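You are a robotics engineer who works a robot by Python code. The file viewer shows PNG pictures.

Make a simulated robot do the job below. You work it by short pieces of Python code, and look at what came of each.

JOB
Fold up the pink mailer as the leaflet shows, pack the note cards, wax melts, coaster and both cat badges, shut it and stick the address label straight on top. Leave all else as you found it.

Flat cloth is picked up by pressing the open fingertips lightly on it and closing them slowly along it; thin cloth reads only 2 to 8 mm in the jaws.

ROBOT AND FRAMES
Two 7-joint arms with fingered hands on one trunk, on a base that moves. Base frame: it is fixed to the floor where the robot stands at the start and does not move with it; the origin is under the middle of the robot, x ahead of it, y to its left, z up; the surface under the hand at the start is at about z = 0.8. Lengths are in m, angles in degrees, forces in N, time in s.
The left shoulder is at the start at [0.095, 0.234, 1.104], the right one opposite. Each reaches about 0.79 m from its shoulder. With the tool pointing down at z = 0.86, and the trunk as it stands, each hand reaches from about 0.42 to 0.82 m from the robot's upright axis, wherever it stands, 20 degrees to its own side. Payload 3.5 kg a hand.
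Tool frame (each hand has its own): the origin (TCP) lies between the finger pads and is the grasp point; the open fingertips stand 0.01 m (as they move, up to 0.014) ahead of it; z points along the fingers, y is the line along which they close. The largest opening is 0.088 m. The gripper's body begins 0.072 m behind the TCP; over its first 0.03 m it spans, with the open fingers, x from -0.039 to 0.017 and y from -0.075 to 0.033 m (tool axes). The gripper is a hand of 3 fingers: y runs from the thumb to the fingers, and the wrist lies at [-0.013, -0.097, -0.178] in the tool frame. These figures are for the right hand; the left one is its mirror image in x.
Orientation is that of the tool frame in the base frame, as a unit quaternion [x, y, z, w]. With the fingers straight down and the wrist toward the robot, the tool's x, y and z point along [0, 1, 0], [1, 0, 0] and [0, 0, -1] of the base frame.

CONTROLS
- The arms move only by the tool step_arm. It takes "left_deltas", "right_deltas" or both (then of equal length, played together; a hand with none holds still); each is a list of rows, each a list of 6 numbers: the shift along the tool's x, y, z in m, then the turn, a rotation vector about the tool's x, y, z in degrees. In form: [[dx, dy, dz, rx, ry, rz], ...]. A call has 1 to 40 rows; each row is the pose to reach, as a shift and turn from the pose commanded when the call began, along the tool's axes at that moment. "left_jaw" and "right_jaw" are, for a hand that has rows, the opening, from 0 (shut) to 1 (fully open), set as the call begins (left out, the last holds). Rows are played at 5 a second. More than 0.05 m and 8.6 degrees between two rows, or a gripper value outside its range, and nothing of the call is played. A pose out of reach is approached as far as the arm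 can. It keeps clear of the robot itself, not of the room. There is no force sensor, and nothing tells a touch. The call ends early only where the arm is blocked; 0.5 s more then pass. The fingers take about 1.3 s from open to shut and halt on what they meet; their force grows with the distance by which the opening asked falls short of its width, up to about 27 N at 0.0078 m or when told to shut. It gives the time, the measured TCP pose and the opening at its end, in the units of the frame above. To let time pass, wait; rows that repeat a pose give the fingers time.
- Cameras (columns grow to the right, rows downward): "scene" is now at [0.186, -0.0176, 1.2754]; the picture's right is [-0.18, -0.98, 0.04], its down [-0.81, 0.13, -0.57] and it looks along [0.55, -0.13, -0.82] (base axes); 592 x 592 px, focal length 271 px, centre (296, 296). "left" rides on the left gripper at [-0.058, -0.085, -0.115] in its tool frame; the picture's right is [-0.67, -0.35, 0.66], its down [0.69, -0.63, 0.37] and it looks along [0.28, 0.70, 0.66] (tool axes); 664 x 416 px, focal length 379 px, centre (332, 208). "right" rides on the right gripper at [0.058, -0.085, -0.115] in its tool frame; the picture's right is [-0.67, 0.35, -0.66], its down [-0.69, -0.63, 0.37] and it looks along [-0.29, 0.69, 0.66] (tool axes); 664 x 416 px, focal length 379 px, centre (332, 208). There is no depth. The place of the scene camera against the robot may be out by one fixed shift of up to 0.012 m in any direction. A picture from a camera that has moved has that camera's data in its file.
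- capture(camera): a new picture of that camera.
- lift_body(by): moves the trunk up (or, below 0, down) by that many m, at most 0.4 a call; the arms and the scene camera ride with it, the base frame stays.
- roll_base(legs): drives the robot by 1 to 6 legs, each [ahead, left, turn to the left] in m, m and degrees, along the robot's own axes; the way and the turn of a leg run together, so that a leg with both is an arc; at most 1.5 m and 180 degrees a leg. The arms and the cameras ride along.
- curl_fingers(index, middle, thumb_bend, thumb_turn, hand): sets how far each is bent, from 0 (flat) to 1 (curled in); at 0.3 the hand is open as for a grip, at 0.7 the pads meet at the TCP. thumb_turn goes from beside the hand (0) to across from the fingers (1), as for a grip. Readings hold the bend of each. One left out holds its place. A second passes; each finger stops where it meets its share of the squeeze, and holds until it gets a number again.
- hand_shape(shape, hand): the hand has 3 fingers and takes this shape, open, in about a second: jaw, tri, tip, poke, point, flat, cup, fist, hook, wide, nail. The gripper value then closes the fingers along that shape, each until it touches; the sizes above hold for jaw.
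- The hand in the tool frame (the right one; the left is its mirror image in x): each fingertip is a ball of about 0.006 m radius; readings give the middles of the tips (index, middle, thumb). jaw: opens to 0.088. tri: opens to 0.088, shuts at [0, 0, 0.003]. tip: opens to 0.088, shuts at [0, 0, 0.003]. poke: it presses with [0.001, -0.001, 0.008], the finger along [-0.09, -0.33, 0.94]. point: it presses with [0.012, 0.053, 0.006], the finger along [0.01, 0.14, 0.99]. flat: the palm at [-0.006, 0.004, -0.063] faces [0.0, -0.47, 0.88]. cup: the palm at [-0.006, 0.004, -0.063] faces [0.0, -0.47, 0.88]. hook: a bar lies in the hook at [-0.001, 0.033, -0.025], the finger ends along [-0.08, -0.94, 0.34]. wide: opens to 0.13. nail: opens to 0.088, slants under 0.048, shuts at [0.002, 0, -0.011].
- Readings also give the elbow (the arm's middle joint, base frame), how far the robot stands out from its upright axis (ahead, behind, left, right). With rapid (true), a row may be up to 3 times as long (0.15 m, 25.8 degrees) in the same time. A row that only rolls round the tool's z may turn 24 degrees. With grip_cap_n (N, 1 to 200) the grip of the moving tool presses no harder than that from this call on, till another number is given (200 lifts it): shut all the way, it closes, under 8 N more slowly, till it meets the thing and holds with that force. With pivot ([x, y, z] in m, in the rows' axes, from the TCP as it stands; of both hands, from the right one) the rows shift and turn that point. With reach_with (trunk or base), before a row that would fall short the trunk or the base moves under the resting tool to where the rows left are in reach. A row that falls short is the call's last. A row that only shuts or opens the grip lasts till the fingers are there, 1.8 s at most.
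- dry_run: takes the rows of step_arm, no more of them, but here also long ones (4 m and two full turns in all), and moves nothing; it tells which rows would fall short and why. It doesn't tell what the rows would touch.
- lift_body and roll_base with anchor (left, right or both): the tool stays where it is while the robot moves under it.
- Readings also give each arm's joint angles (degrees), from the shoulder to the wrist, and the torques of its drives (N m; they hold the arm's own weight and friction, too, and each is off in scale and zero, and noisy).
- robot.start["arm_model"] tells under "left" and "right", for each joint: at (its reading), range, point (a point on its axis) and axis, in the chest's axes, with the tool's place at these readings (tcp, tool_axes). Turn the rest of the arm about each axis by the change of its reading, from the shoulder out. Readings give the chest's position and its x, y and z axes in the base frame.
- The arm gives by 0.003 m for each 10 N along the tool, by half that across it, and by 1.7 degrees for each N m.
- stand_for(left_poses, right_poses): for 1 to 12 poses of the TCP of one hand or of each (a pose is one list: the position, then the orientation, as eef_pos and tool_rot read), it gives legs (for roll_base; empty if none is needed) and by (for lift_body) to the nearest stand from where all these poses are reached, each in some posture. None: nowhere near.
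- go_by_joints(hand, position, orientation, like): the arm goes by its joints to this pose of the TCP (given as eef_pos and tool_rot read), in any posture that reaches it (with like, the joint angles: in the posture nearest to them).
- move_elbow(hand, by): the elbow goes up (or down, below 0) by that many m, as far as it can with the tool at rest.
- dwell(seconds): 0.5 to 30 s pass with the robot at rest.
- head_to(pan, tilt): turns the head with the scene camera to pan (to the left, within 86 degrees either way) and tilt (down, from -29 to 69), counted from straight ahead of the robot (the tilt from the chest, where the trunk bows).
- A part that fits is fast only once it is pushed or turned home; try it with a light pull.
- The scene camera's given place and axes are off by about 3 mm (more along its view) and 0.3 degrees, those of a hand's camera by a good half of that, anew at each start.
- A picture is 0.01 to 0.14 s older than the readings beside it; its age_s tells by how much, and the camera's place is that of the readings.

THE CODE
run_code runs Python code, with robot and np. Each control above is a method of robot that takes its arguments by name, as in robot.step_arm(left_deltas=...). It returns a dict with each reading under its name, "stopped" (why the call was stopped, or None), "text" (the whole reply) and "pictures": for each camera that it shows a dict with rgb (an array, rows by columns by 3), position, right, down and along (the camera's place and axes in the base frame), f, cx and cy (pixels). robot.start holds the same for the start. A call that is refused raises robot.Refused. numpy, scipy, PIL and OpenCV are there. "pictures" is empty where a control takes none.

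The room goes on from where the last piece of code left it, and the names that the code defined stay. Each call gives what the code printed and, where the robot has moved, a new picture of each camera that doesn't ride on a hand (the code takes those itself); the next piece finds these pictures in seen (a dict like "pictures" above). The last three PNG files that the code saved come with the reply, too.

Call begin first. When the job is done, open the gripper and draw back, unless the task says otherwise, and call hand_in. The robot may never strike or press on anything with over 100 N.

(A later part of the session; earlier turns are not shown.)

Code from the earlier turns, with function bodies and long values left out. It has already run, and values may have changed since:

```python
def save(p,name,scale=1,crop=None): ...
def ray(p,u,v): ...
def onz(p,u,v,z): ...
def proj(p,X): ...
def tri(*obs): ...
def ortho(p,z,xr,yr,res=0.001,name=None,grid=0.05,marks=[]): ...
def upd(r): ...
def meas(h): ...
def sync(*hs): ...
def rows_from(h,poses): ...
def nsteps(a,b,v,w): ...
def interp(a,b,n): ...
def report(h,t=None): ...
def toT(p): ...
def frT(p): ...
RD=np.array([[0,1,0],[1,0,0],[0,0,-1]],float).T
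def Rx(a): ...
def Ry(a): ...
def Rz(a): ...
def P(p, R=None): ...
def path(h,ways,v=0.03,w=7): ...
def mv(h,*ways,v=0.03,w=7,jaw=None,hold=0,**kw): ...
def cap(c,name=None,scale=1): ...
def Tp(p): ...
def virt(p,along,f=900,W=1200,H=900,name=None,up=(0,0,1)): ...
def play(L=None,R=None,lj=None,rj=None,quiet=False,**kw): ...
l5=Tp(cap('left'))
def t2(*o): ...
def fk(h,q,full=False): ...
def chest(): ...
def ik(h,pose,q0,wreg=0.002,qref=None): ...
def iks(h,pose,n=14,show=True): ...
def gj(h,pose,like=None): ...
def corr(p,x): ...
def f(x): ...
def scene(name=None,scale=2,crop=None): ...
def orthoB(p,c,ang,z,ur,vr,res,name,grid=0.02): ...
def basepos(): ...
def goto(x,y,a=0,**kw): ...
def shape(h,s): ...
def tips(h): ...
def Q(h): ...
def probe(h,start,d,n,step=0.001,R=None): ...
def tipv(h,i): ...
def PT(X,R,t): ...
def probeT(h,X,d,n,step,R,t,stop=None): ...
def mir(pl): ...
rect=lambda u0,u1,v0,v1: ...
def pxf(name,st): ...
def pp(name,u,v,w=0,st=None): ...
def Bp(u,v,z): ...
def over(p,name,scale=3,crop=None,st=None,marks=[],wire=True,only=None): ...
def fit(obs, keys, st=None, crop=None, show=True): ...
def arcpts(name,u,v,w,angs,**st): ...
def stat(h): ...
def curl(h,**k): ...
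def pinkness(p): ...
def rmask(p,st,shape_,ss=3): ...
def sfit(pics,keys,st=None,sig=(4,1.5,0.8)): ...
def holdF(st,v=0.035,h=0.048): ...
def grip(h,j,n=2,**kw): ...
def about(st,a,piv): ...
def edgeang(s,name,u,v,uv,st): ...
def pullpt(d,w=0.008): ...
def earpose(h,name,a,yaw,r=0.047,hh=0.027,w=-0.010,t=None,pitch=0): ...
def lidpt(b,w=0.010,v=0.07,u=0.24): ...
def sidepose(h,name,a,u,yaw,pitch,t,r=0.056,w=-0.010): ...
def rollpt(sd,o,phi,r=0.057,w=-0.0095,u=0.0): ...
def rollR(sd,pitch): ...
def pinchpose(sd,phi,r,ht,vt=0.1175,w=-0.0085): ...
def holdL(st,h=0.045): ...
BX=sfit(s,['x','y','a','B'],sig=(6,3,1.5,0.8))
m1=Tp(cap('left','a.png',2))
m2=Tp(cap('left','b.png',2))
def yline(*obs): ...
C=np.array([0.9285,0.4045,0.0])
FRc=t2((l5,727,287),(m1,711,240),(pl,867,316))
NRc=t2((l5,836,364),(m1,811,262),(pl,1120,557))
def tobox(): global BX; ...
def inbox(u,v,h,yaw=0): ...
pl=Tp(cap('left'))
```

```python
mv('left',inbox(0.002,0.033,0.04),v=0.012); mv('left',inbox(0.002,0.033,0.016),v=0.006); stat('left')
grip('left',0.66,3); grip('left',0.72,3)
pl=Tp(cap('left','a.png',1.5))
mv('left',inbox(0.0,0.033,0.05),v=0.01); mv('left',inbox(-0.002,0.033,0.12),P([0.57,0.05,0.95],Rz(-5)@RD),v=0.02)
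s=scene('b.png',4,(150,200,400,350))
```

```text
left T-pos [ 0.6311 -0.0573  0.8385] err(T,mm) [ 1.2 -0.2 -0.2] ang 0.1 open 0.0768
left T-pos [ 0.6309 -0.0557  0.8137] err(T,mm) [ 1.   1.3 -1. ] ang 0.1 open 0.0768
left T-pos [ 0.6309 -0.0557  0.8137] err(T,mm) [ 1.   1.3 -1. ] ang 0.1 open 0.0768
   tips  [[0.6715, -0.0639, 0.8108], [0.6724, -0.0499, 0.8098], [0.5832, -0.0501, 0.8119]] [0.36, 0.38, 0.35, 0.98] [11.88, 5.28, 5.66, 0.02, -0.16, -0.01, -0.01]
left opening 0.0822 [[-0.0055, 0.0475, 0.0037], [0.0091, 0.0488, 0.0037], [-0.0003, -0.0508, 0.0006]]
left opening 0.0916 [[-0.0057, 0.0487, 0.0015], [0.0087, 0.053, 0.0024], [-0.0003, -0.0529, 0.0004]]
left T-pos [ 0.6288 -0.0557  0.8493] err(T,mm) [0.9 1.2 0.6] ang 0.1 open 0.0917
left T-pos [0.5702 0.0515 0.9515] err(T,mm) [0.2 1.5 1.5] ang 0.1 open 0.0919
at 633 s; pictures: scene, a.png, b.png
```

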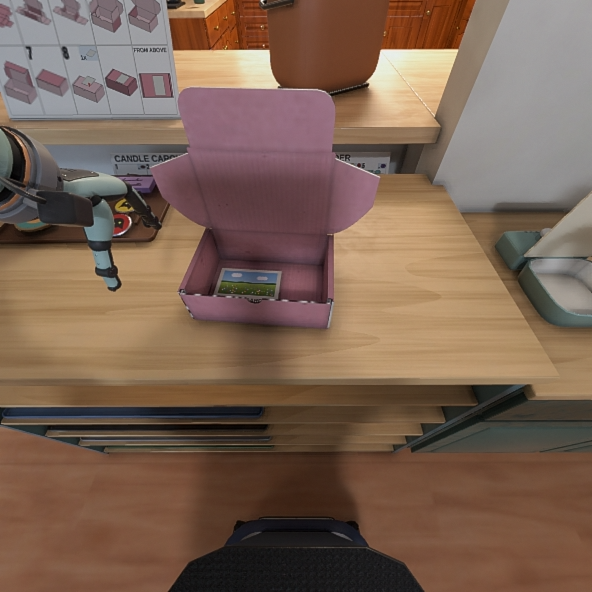

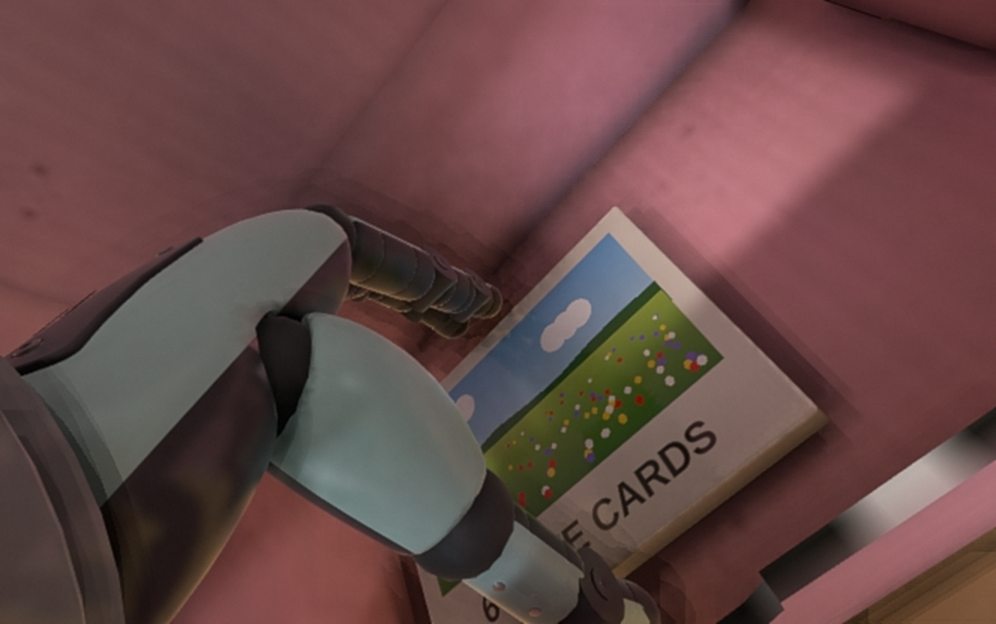

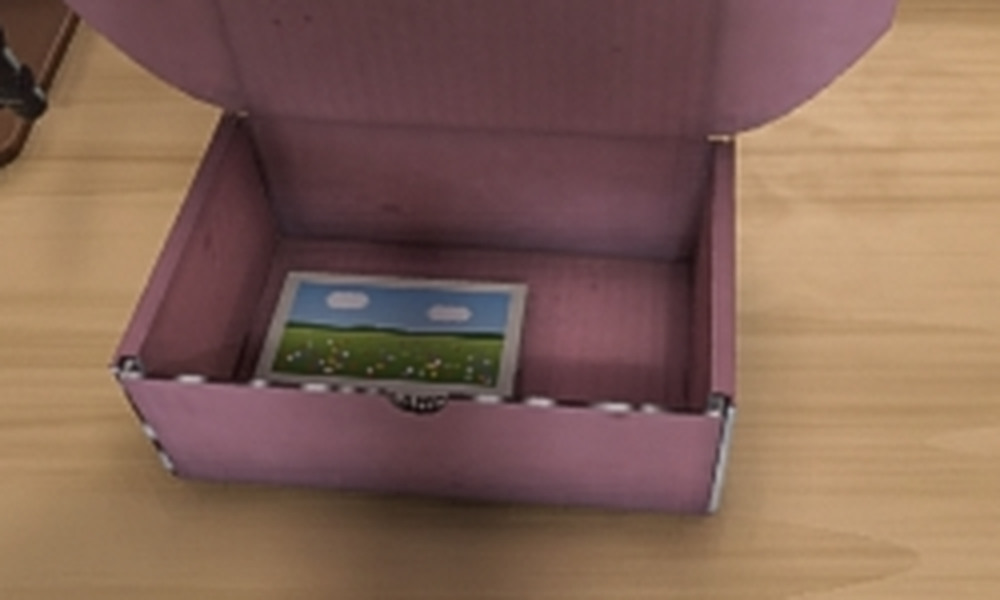

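```python
def totray(y=0.12):
    goto(0.195,y)
shape('left','jaw'); totray(); r=grip('left',0.69,3)
Wx=np.array([0.9425,0.257,0.0])
mv('left',P(Wx+[-0.04,0,0.93]),P(Wx+[0,0,0.85]),v=0.02); print(Q('left'))
pl=Tp(cap('left')); tp=tips('left');print(tp)
over(pl,'l.png',2,wire=False,marks=[[t[0],t[1],0.824] for t in tp]+[[0.9657,0.304,0.824],[0.9657,0.2045,0.824],[0.9175,0.2045,0.824],[0.9175,0.304,0.824]])
```

```text
base [0.19   0.1192 0.3   ] None
left opening 0.0599 [[-0.0053, 0.0371, 0.003], [0.009, 0.0358, 0.0027], [0.0003, -0.0372, 0.0024]]
left T-pos [0.9431 0.2569 0.8518] err(T,mm) [ 0.6 -0.1  1.8] ang 0.4 open 0.0598
[94.9, 40.6, -53.1, 64.7, 77.5, -86.9, 67.6]
[[0.9802 0.2515 0.8488]
 [0.9789 0.2658 0.8492]
 [0.9059 0.2573 0.8493]]
at 641 s; pictures: scene, l.png
```

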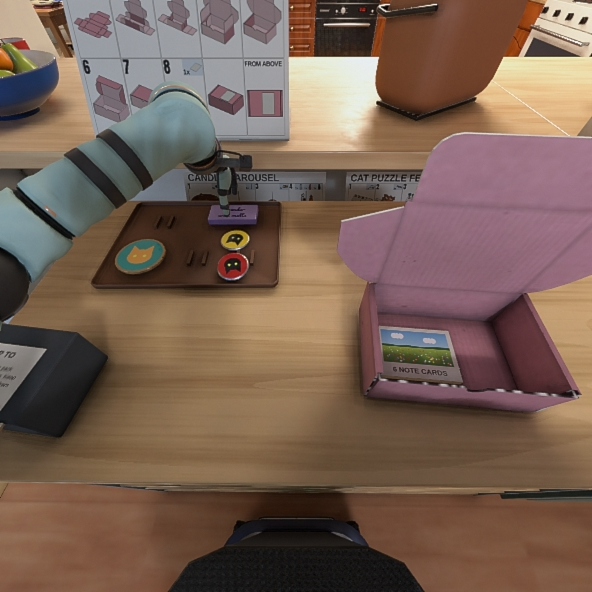

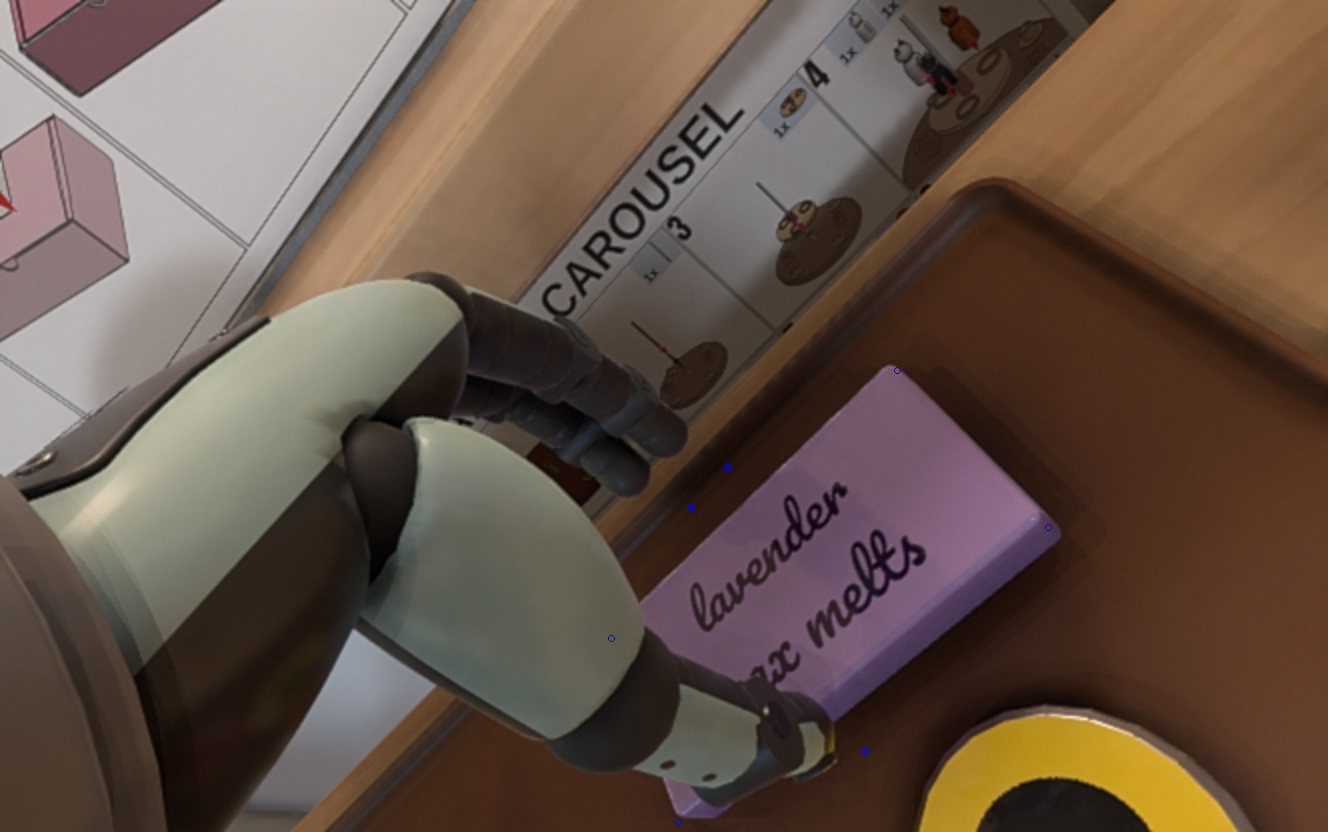

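```python
Wx=np.array([0.9432,0.256,0.0])
mv('left',P(Wx+[0,0,0.835]),P(Wx+[0,0,0.8215]),v=0.008); stat('left')
grip('left',0.0,6,grip_cap_n=10)
mv('left',P(Wx+[0,0,0.855]),v=0.008); stat('left')
pl2=Tp(cap('left','a.png',1.5))
```

```text
left T-pos [0.9441 0.2553 0.8237] err(T,mm) [ 0.9 -0.7  2.2] ang 0.4 open 0.0598
left T-pos [0.9441 0.2553 0.8237] err(T,mm) [ 0.9 -0.7  2.2] ang 0.4 open 0.0598
   tips  [[0.9812, 0.2499, 0.8208], [0.98, 0.2642, 0.8212], [0.9069, 0.2557, 0.8212]] [0.42, 0.43, 0.43, 0.99] [15.31, 6.17, 5.21, 1.58, 0.01, 0.25, 0.0]
left opening 0.0448 [[-0.0049, 0.0285, 0.0029], [0.0094, 0.0288, 0.0027], [-0.0006, -0.0294, 0.0019]]
left T-pos [0.9435 0.2562 0.857 ] err(T,mm) [0.3 0.2 2. ] ang 0.5 open 0.0448
left T-pos [0.9435 0.2562 0.857 ] err(T,mm) [0.3 0.2 2. ] ang 0.5 open 0.0448
   tips  [[0.972, 0.2512, 0.8542], [0.9724, 0.2655, 0.8545], [0.9142, 0.2556, 0.855]] [0.49, 0.49, 0.5, 1.0] [16.08, 6.93, 5.73, 1.25, 0.04, 0.34, 0.0]
at 646 s; pictures: scene, a.png
```

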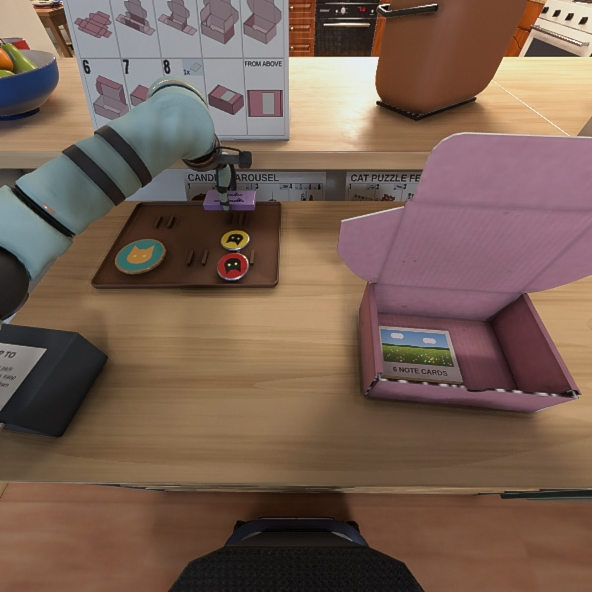

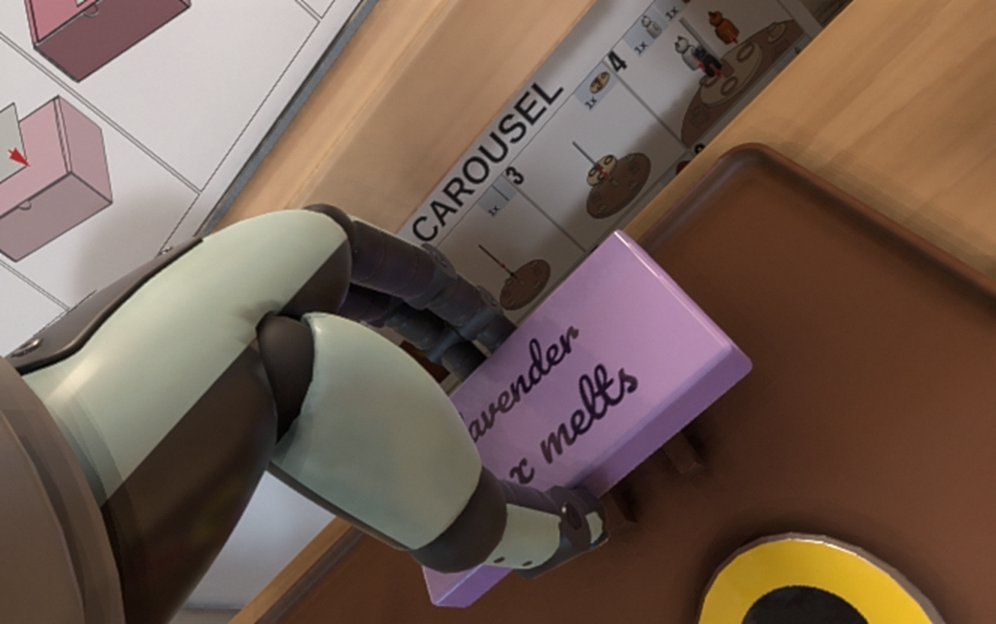

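```python
mv('left',P(Wx+[-0.03,0,0.90]),v=0.015)
s=tobox()
mv('left',P([0.56,-0.04,0.935],Rz(-45)@RD),inbox(-0.012,-0.048,0.125,-90),v=0.02,w=6)
mv('left',inbox(-0.006,-0.0485,0.085,-90),v=0.01); print(Q('left'))
pl=Tp(cap('left')); over(pl,'l.png',2,only=['base','F','B','iL','iR'])
s=scene('b.png',4,(150,170,400,350))
```

```text
left T-pos [0.9136 0.2545 0.9014] err(T,mm) [ 0.4 -1.5  1.4] ang 0.5 open 0.0448
left T-pos [0.7106 0.3307 0.9322] err(T,mm) [0.6 0.7 2.2] ang 0.3 open 0.0447
base [ 0.0706 -0.1419  0.1   ] None
{'x': 0.6253, 'y': -0.0893, 'a': -5.2}
left T-pos [ 0.6086 -0.1356  0.9227] err(T,mm) [-0.4  0.4 -1. ] ang 0.4 open 0.0448
left T-pos [ 0.6148 -0.1367  0.8835] err(T,mm) [-0.1  0.3 -0.2] ang 0.2 open 0.0447
[87.1, 38.9, -39.5, 91.4, 125.2, -100.6, 1.5]
at 658 s; pictures: scene, l.png, b.png
```

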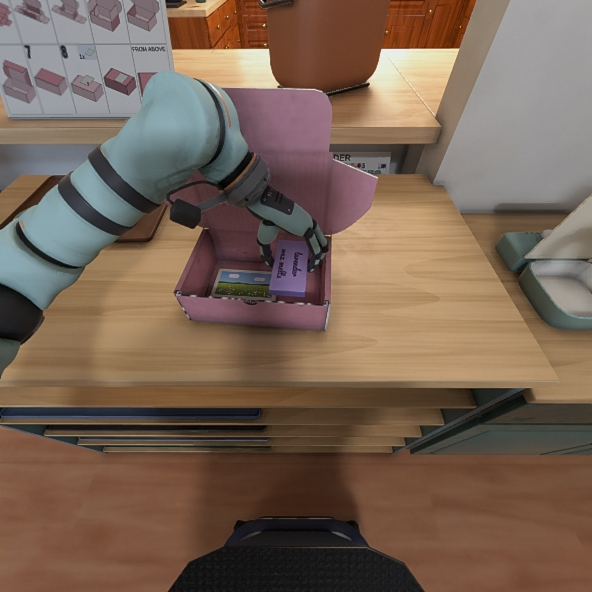

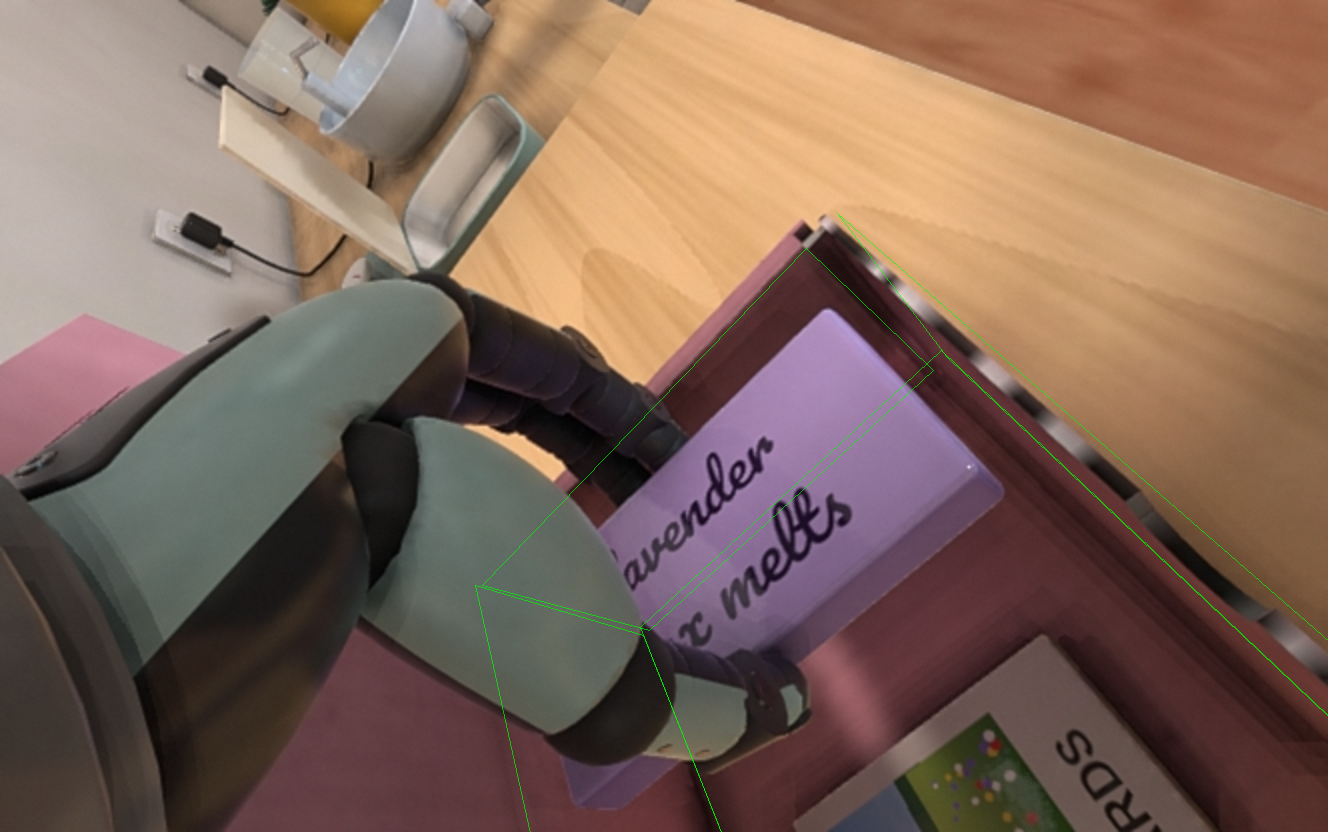

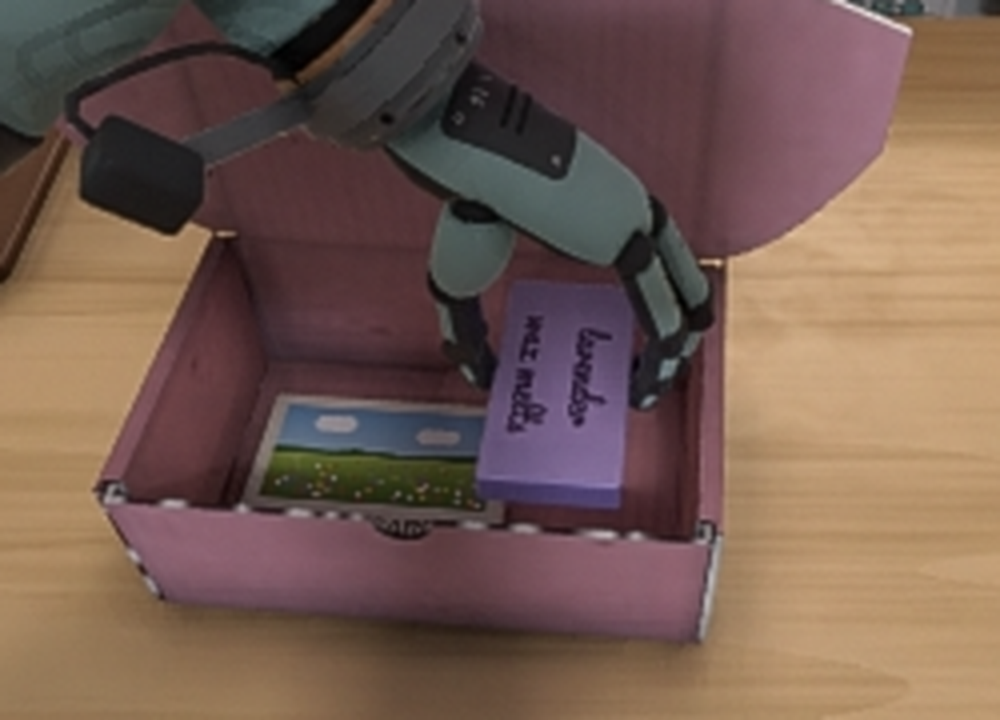

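```python
import inspect
print(BX)
stat('left'); stat('right')
p=Tp(cap('left','l.png',2))
s=scene('s.png',2)
```

```text
{'x': 0.625297213648351, 'y': -0.08926501679221945, 'a': -5.2222424486815395, 'F': 86, 'B': 91.81950881990626, 'tuck': 2, 'lid': 0, 'eFR': 90, 'eBR': 90, 'eFL': 90, 'eBL': 90, 'oL': 90, 'sL': 90, 'iL': 90, 'oR': 90, 'sR': 90, 'iR': 90}
left T-pos [ 0.6148 -0.1367  0.8835] err(T,mm) [-0.1  0.3 -0.2] ang 0.2 open 0.0447
   tips  [[0.6084, -0.1648, 0.8806], [0.6199, -0.1659, 0.8809], [0.6192, -0.1081, 0.8812]] [0.5, 0.49, 0.5, 1.0] [13.53, 6.01, 5.88, 1.35, 0.43, 0.54, -0.05]
right T-pos [ 0.4137 -0.5959  1.0189] err(T,mm) [ 1.9  0.8 -0.5] ang 0.1 open 0.0471
   tips  [[0.4338, -0.5733, 1.0148], [0.4426, -0.5838, 1.0152], [0.3903, -0.6155, 1.0169]] [0.48, 0.48, 0.5, 1.0] [0.99, 10.71, 3.41, -0.54, 0.13, 0.35, 0.02]
at 658 s; pictures: l.png, s.png
```

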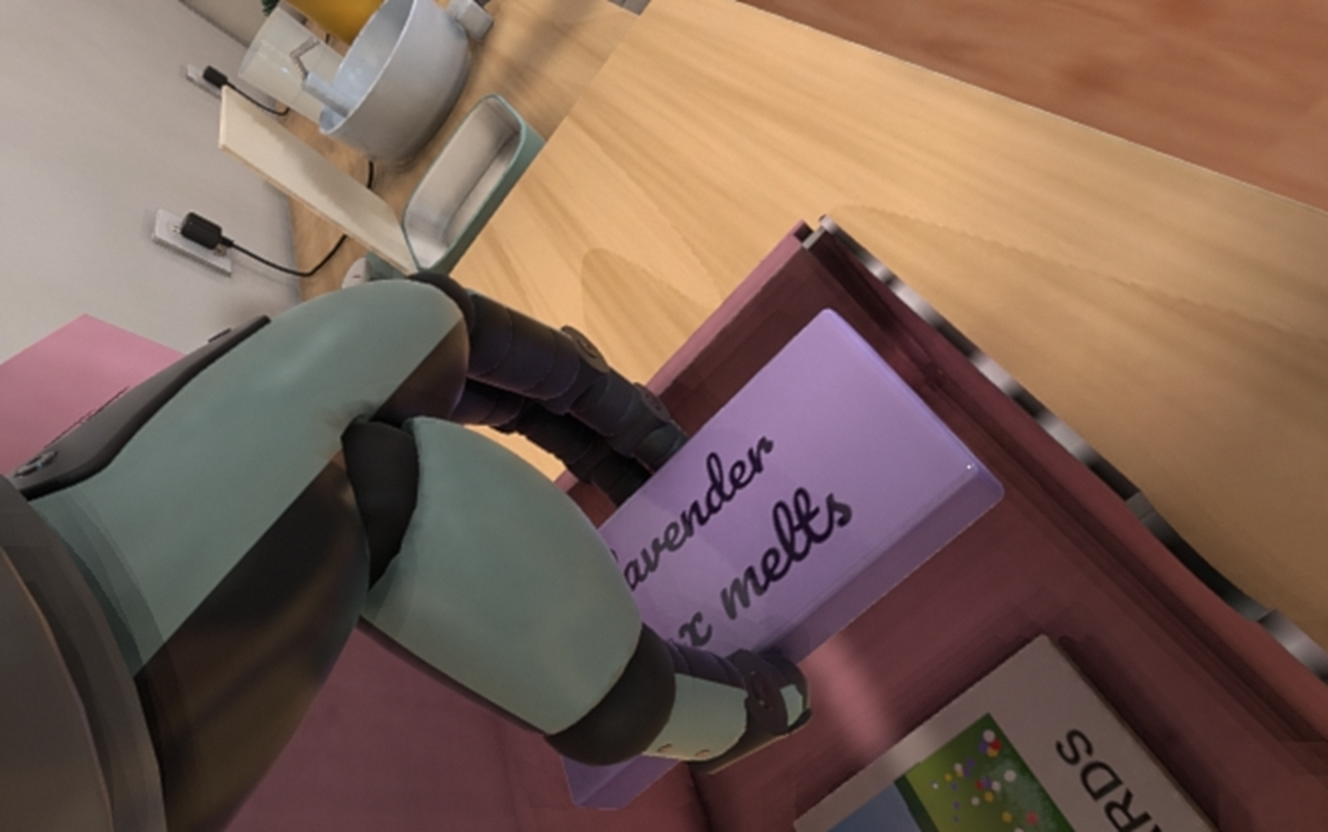

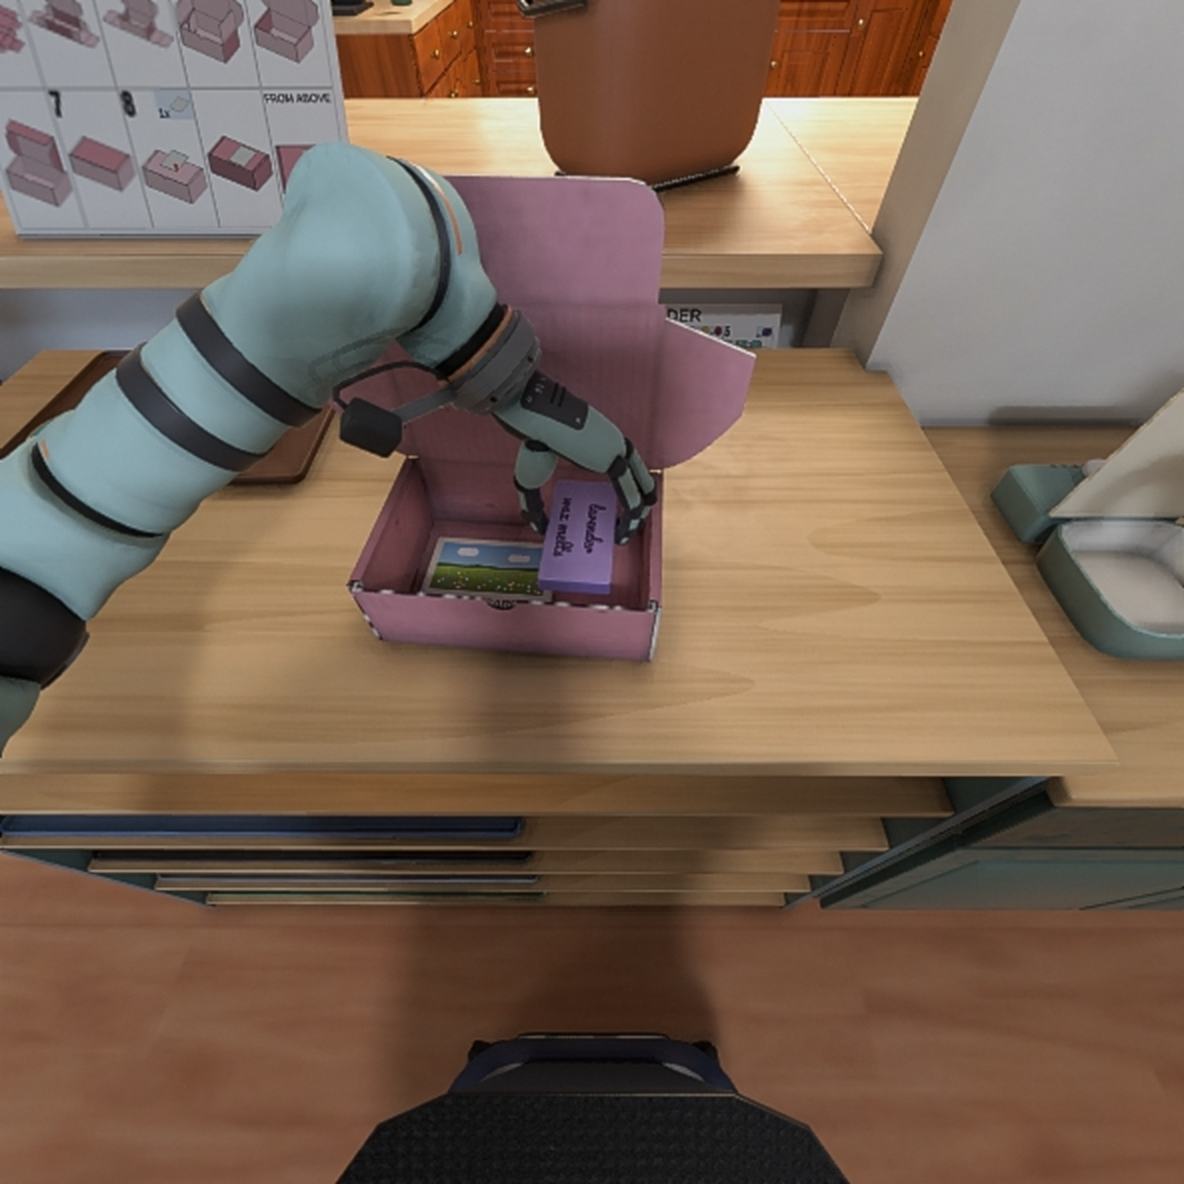

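```python
mv('left',inbox(-0.004,-0.0495,0.05,-90),v=0.012)
mv('left',inbox(-0.004,-0.0495,0.027,-90),v=0.006)
stat('left')
p=Tp(cap('left','l.png',2))
s=scene('s.png',4,(150,180,400,360))
```

```text
left T-pos [ 0.6164 -0.1387  0.8483] err(T,mm) [-0.4 -0.5 -0.4] ang 0.2 open 0.0447
left T-pos [ 0.6168 -0.1391  0.826 ] err(T,mm) [ 0.  -0.9  0.3] ang 0.2 open 0.0447
left T-pos [ 0.6168 -0.1391  0.826 ] err(T,mm) [ 0.  -0.9  0.3] ang 0.2 open 0.0447
   tips  [[0.6105, -0.1673, 0.8231], [0.6241, -0.1691, 0.8226], [0.6195, -0.11, 0.824]] [0.5, 0.5, 0.5, 1.0] [13.8, 4.93, 5.69, 2.05, 0.48, 0.47, -0.03]
at 660 s; pictures: scene, l.png, s.png
```

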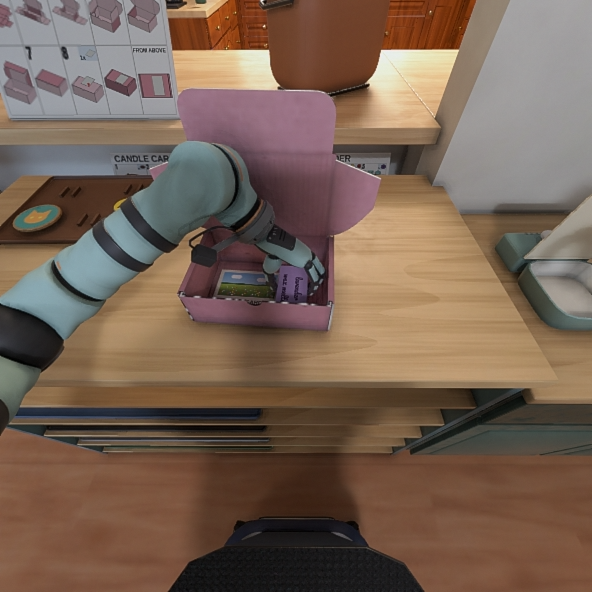

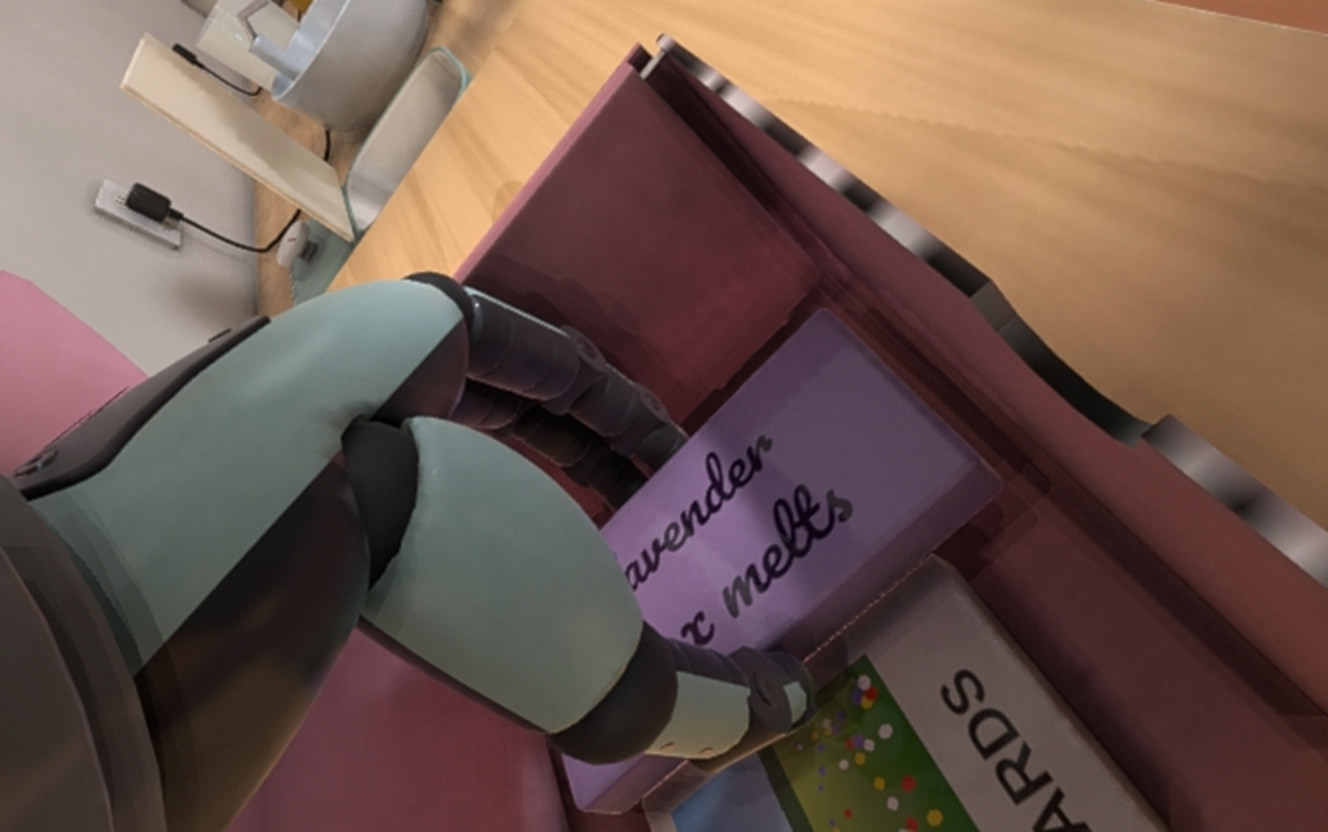

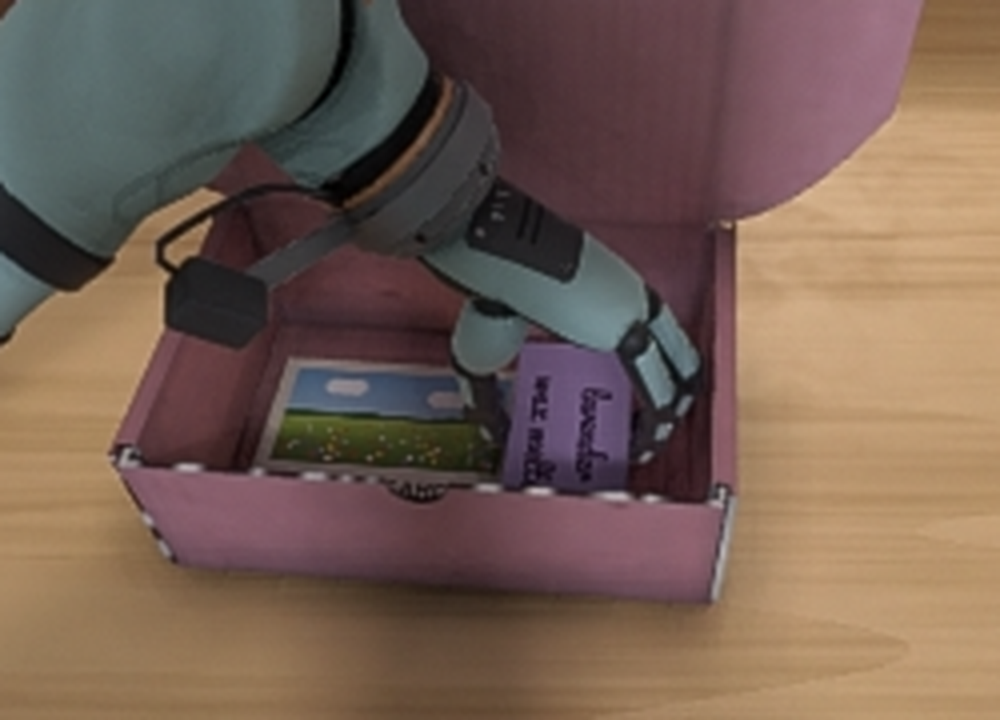

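```python
mv('left',inbox(-0.002,-0.0495,0.0235,-90),v=0.003,hold=1)
stat('left')
grip('left',0.53,3)
grip('left',0.60,3)
p=Tp(cap('left','l0.png',2))
mv('left',inbox(-0.002,-0.049,0.05,-90),v=0.008)
mv('left',inbox(-0.006,-0.045,0.125,-90),v=0.02)
p=Tp(cap('left','l.png',2))
s=scene('s.png',4,(150,180,400,360))
```

```text
left T-pos [ 0.6198 -0.1374  0.8227] err(T,mm) [1.  1.  0.5] ang 0.2 open 0.0447
left T-pos [ 0.6198 -0.1374  0.8227] err(T,mm) [1.  1.  0.5] ang 0.2 open 0.0447
   tips  [[0.6135, -0.1655, 0.8198], [0.6271, -0.1673, 0.8193], [0.6225, -0.1083, 0.8207]] [0.5, 0.5, 0.5, 1.0] [13.83, 5.51, 5.23, 1.67, 0.41, 0.39, 0.01]
left opening 0.0481 [[-0.0033, 0.0296, 0.0033], [0.0094, 0.0308, 0.0031], [0.0006, -0.031, 0.0019]]
left opening 0.0531 [[-0.004, 0.0332, 0.0033], [0.0097, 0.0328, 0.0029], [-0.0001, -0.0332, 0.0017]]
left T-pos [ 0.6182 -0.1374  0.8491] err(T,mm) [-0.7  0.4  0.4] ang 0.2 open 0.0524
left T-pos [ 0.6169 -0.1339  0.9238] err(T,mm) [ 1.6 -0.3  0.1] ang 0.2 open 0.0524
at 665 s; pictures: scene, l0.png, l.png, s.png
```

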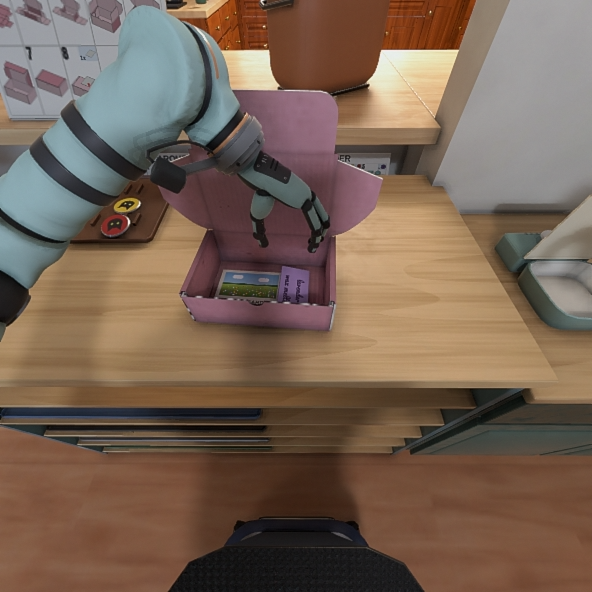

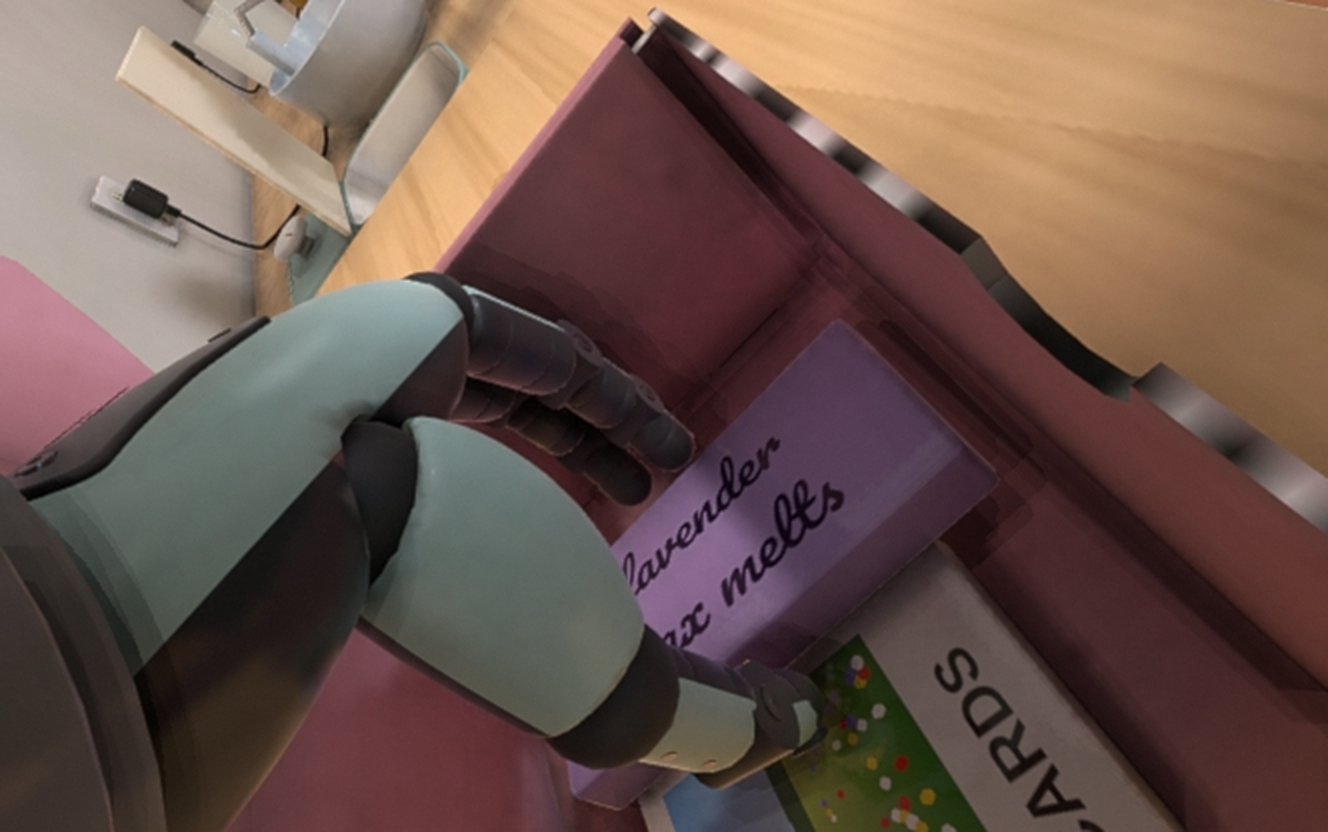

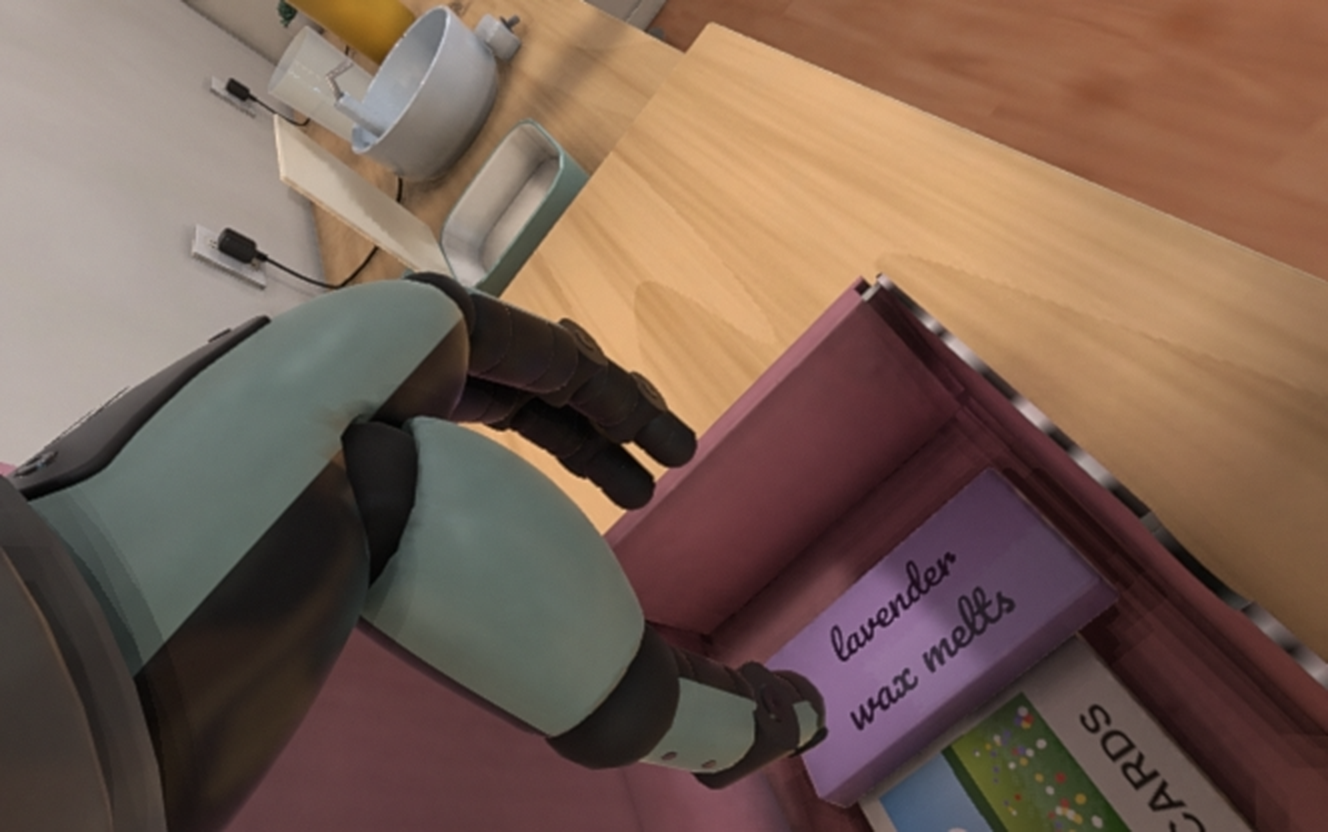

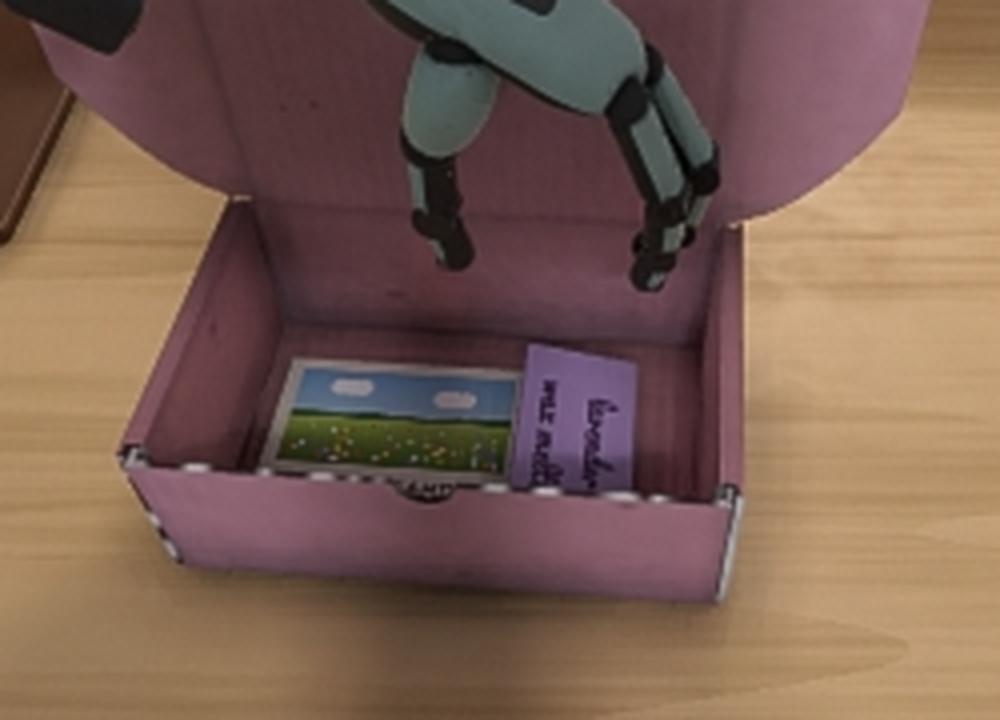

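```python
BX=sfit(s,['x','y','a'],sig=(3,1.5,0.8))
def tobx(X):
    d=Rz(BX['a']).T@(np.array(X)-Bp(0,0,0)); return np.round(d,4)
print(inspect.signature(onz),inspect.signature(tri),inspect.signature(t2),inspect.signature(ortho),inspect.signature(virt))
for n,px,h in [('wax top FR',(993,468),0.021),('wax top FL',(1103,572),0.031),('wax bot FL',(1117,600),0.011),('wax top BL',(818,797),0.031),('cards FR',(1078,636),0.011),('cards BR',(860,808),0.011)]:
    print(n,tobx(onz(p,np.array(px)/2,Bp(0,0,h)[2])))
over(p,'l.png',2,only=['base','F','B','iR','iL'])
```

```text
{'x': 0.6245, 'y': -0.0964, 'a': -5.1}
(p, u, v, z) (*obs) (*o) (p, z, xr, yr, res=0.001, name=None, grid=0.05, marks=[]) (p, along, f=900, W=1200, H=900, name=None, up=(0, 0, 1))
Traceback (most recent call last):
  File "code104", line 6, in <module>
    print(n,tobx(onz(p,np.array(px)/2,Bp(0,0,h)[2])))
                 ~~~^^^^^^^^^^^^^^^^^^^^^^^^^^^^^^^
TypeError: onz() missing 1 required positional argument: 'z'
at 665 s; pictures: none, as the robot has not moved
```

```python
for n,px,h in [('wax top FR',(993,468),0.021),('wax top FL',(1103,572),0.031),('wax bot FL',(1117,600),0.011),('wax top BL',(818,797),0.031),('cards FR',(1078,636),0.011),('cards BR',(860,808),0.011)]:
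    print(n,tobx(onz(p,px[0]/2,px[1]/2,Bp(0,0,h)[2])))
over(p,'l.png',2,only=['base','F','B','iR','iL'])
over(s,'s.png',4,(150,80,400,360))
```

```text
wax top FR [-0.0531 -0.0645  0.021 ]
wax top FL [-0.0552 -0.0197  0.031 ]
wax bot FL [-0.0521 -0.0187  0.011 ]
wax top BL [ 0.0427 -0.0177  0.031 ]
cards FR [-0.0383 -0.0173  0.011 ]
cards BR [ 0.042  -0.0148  0.011 ]
at 665 s; pictures: l.png, s.png
```

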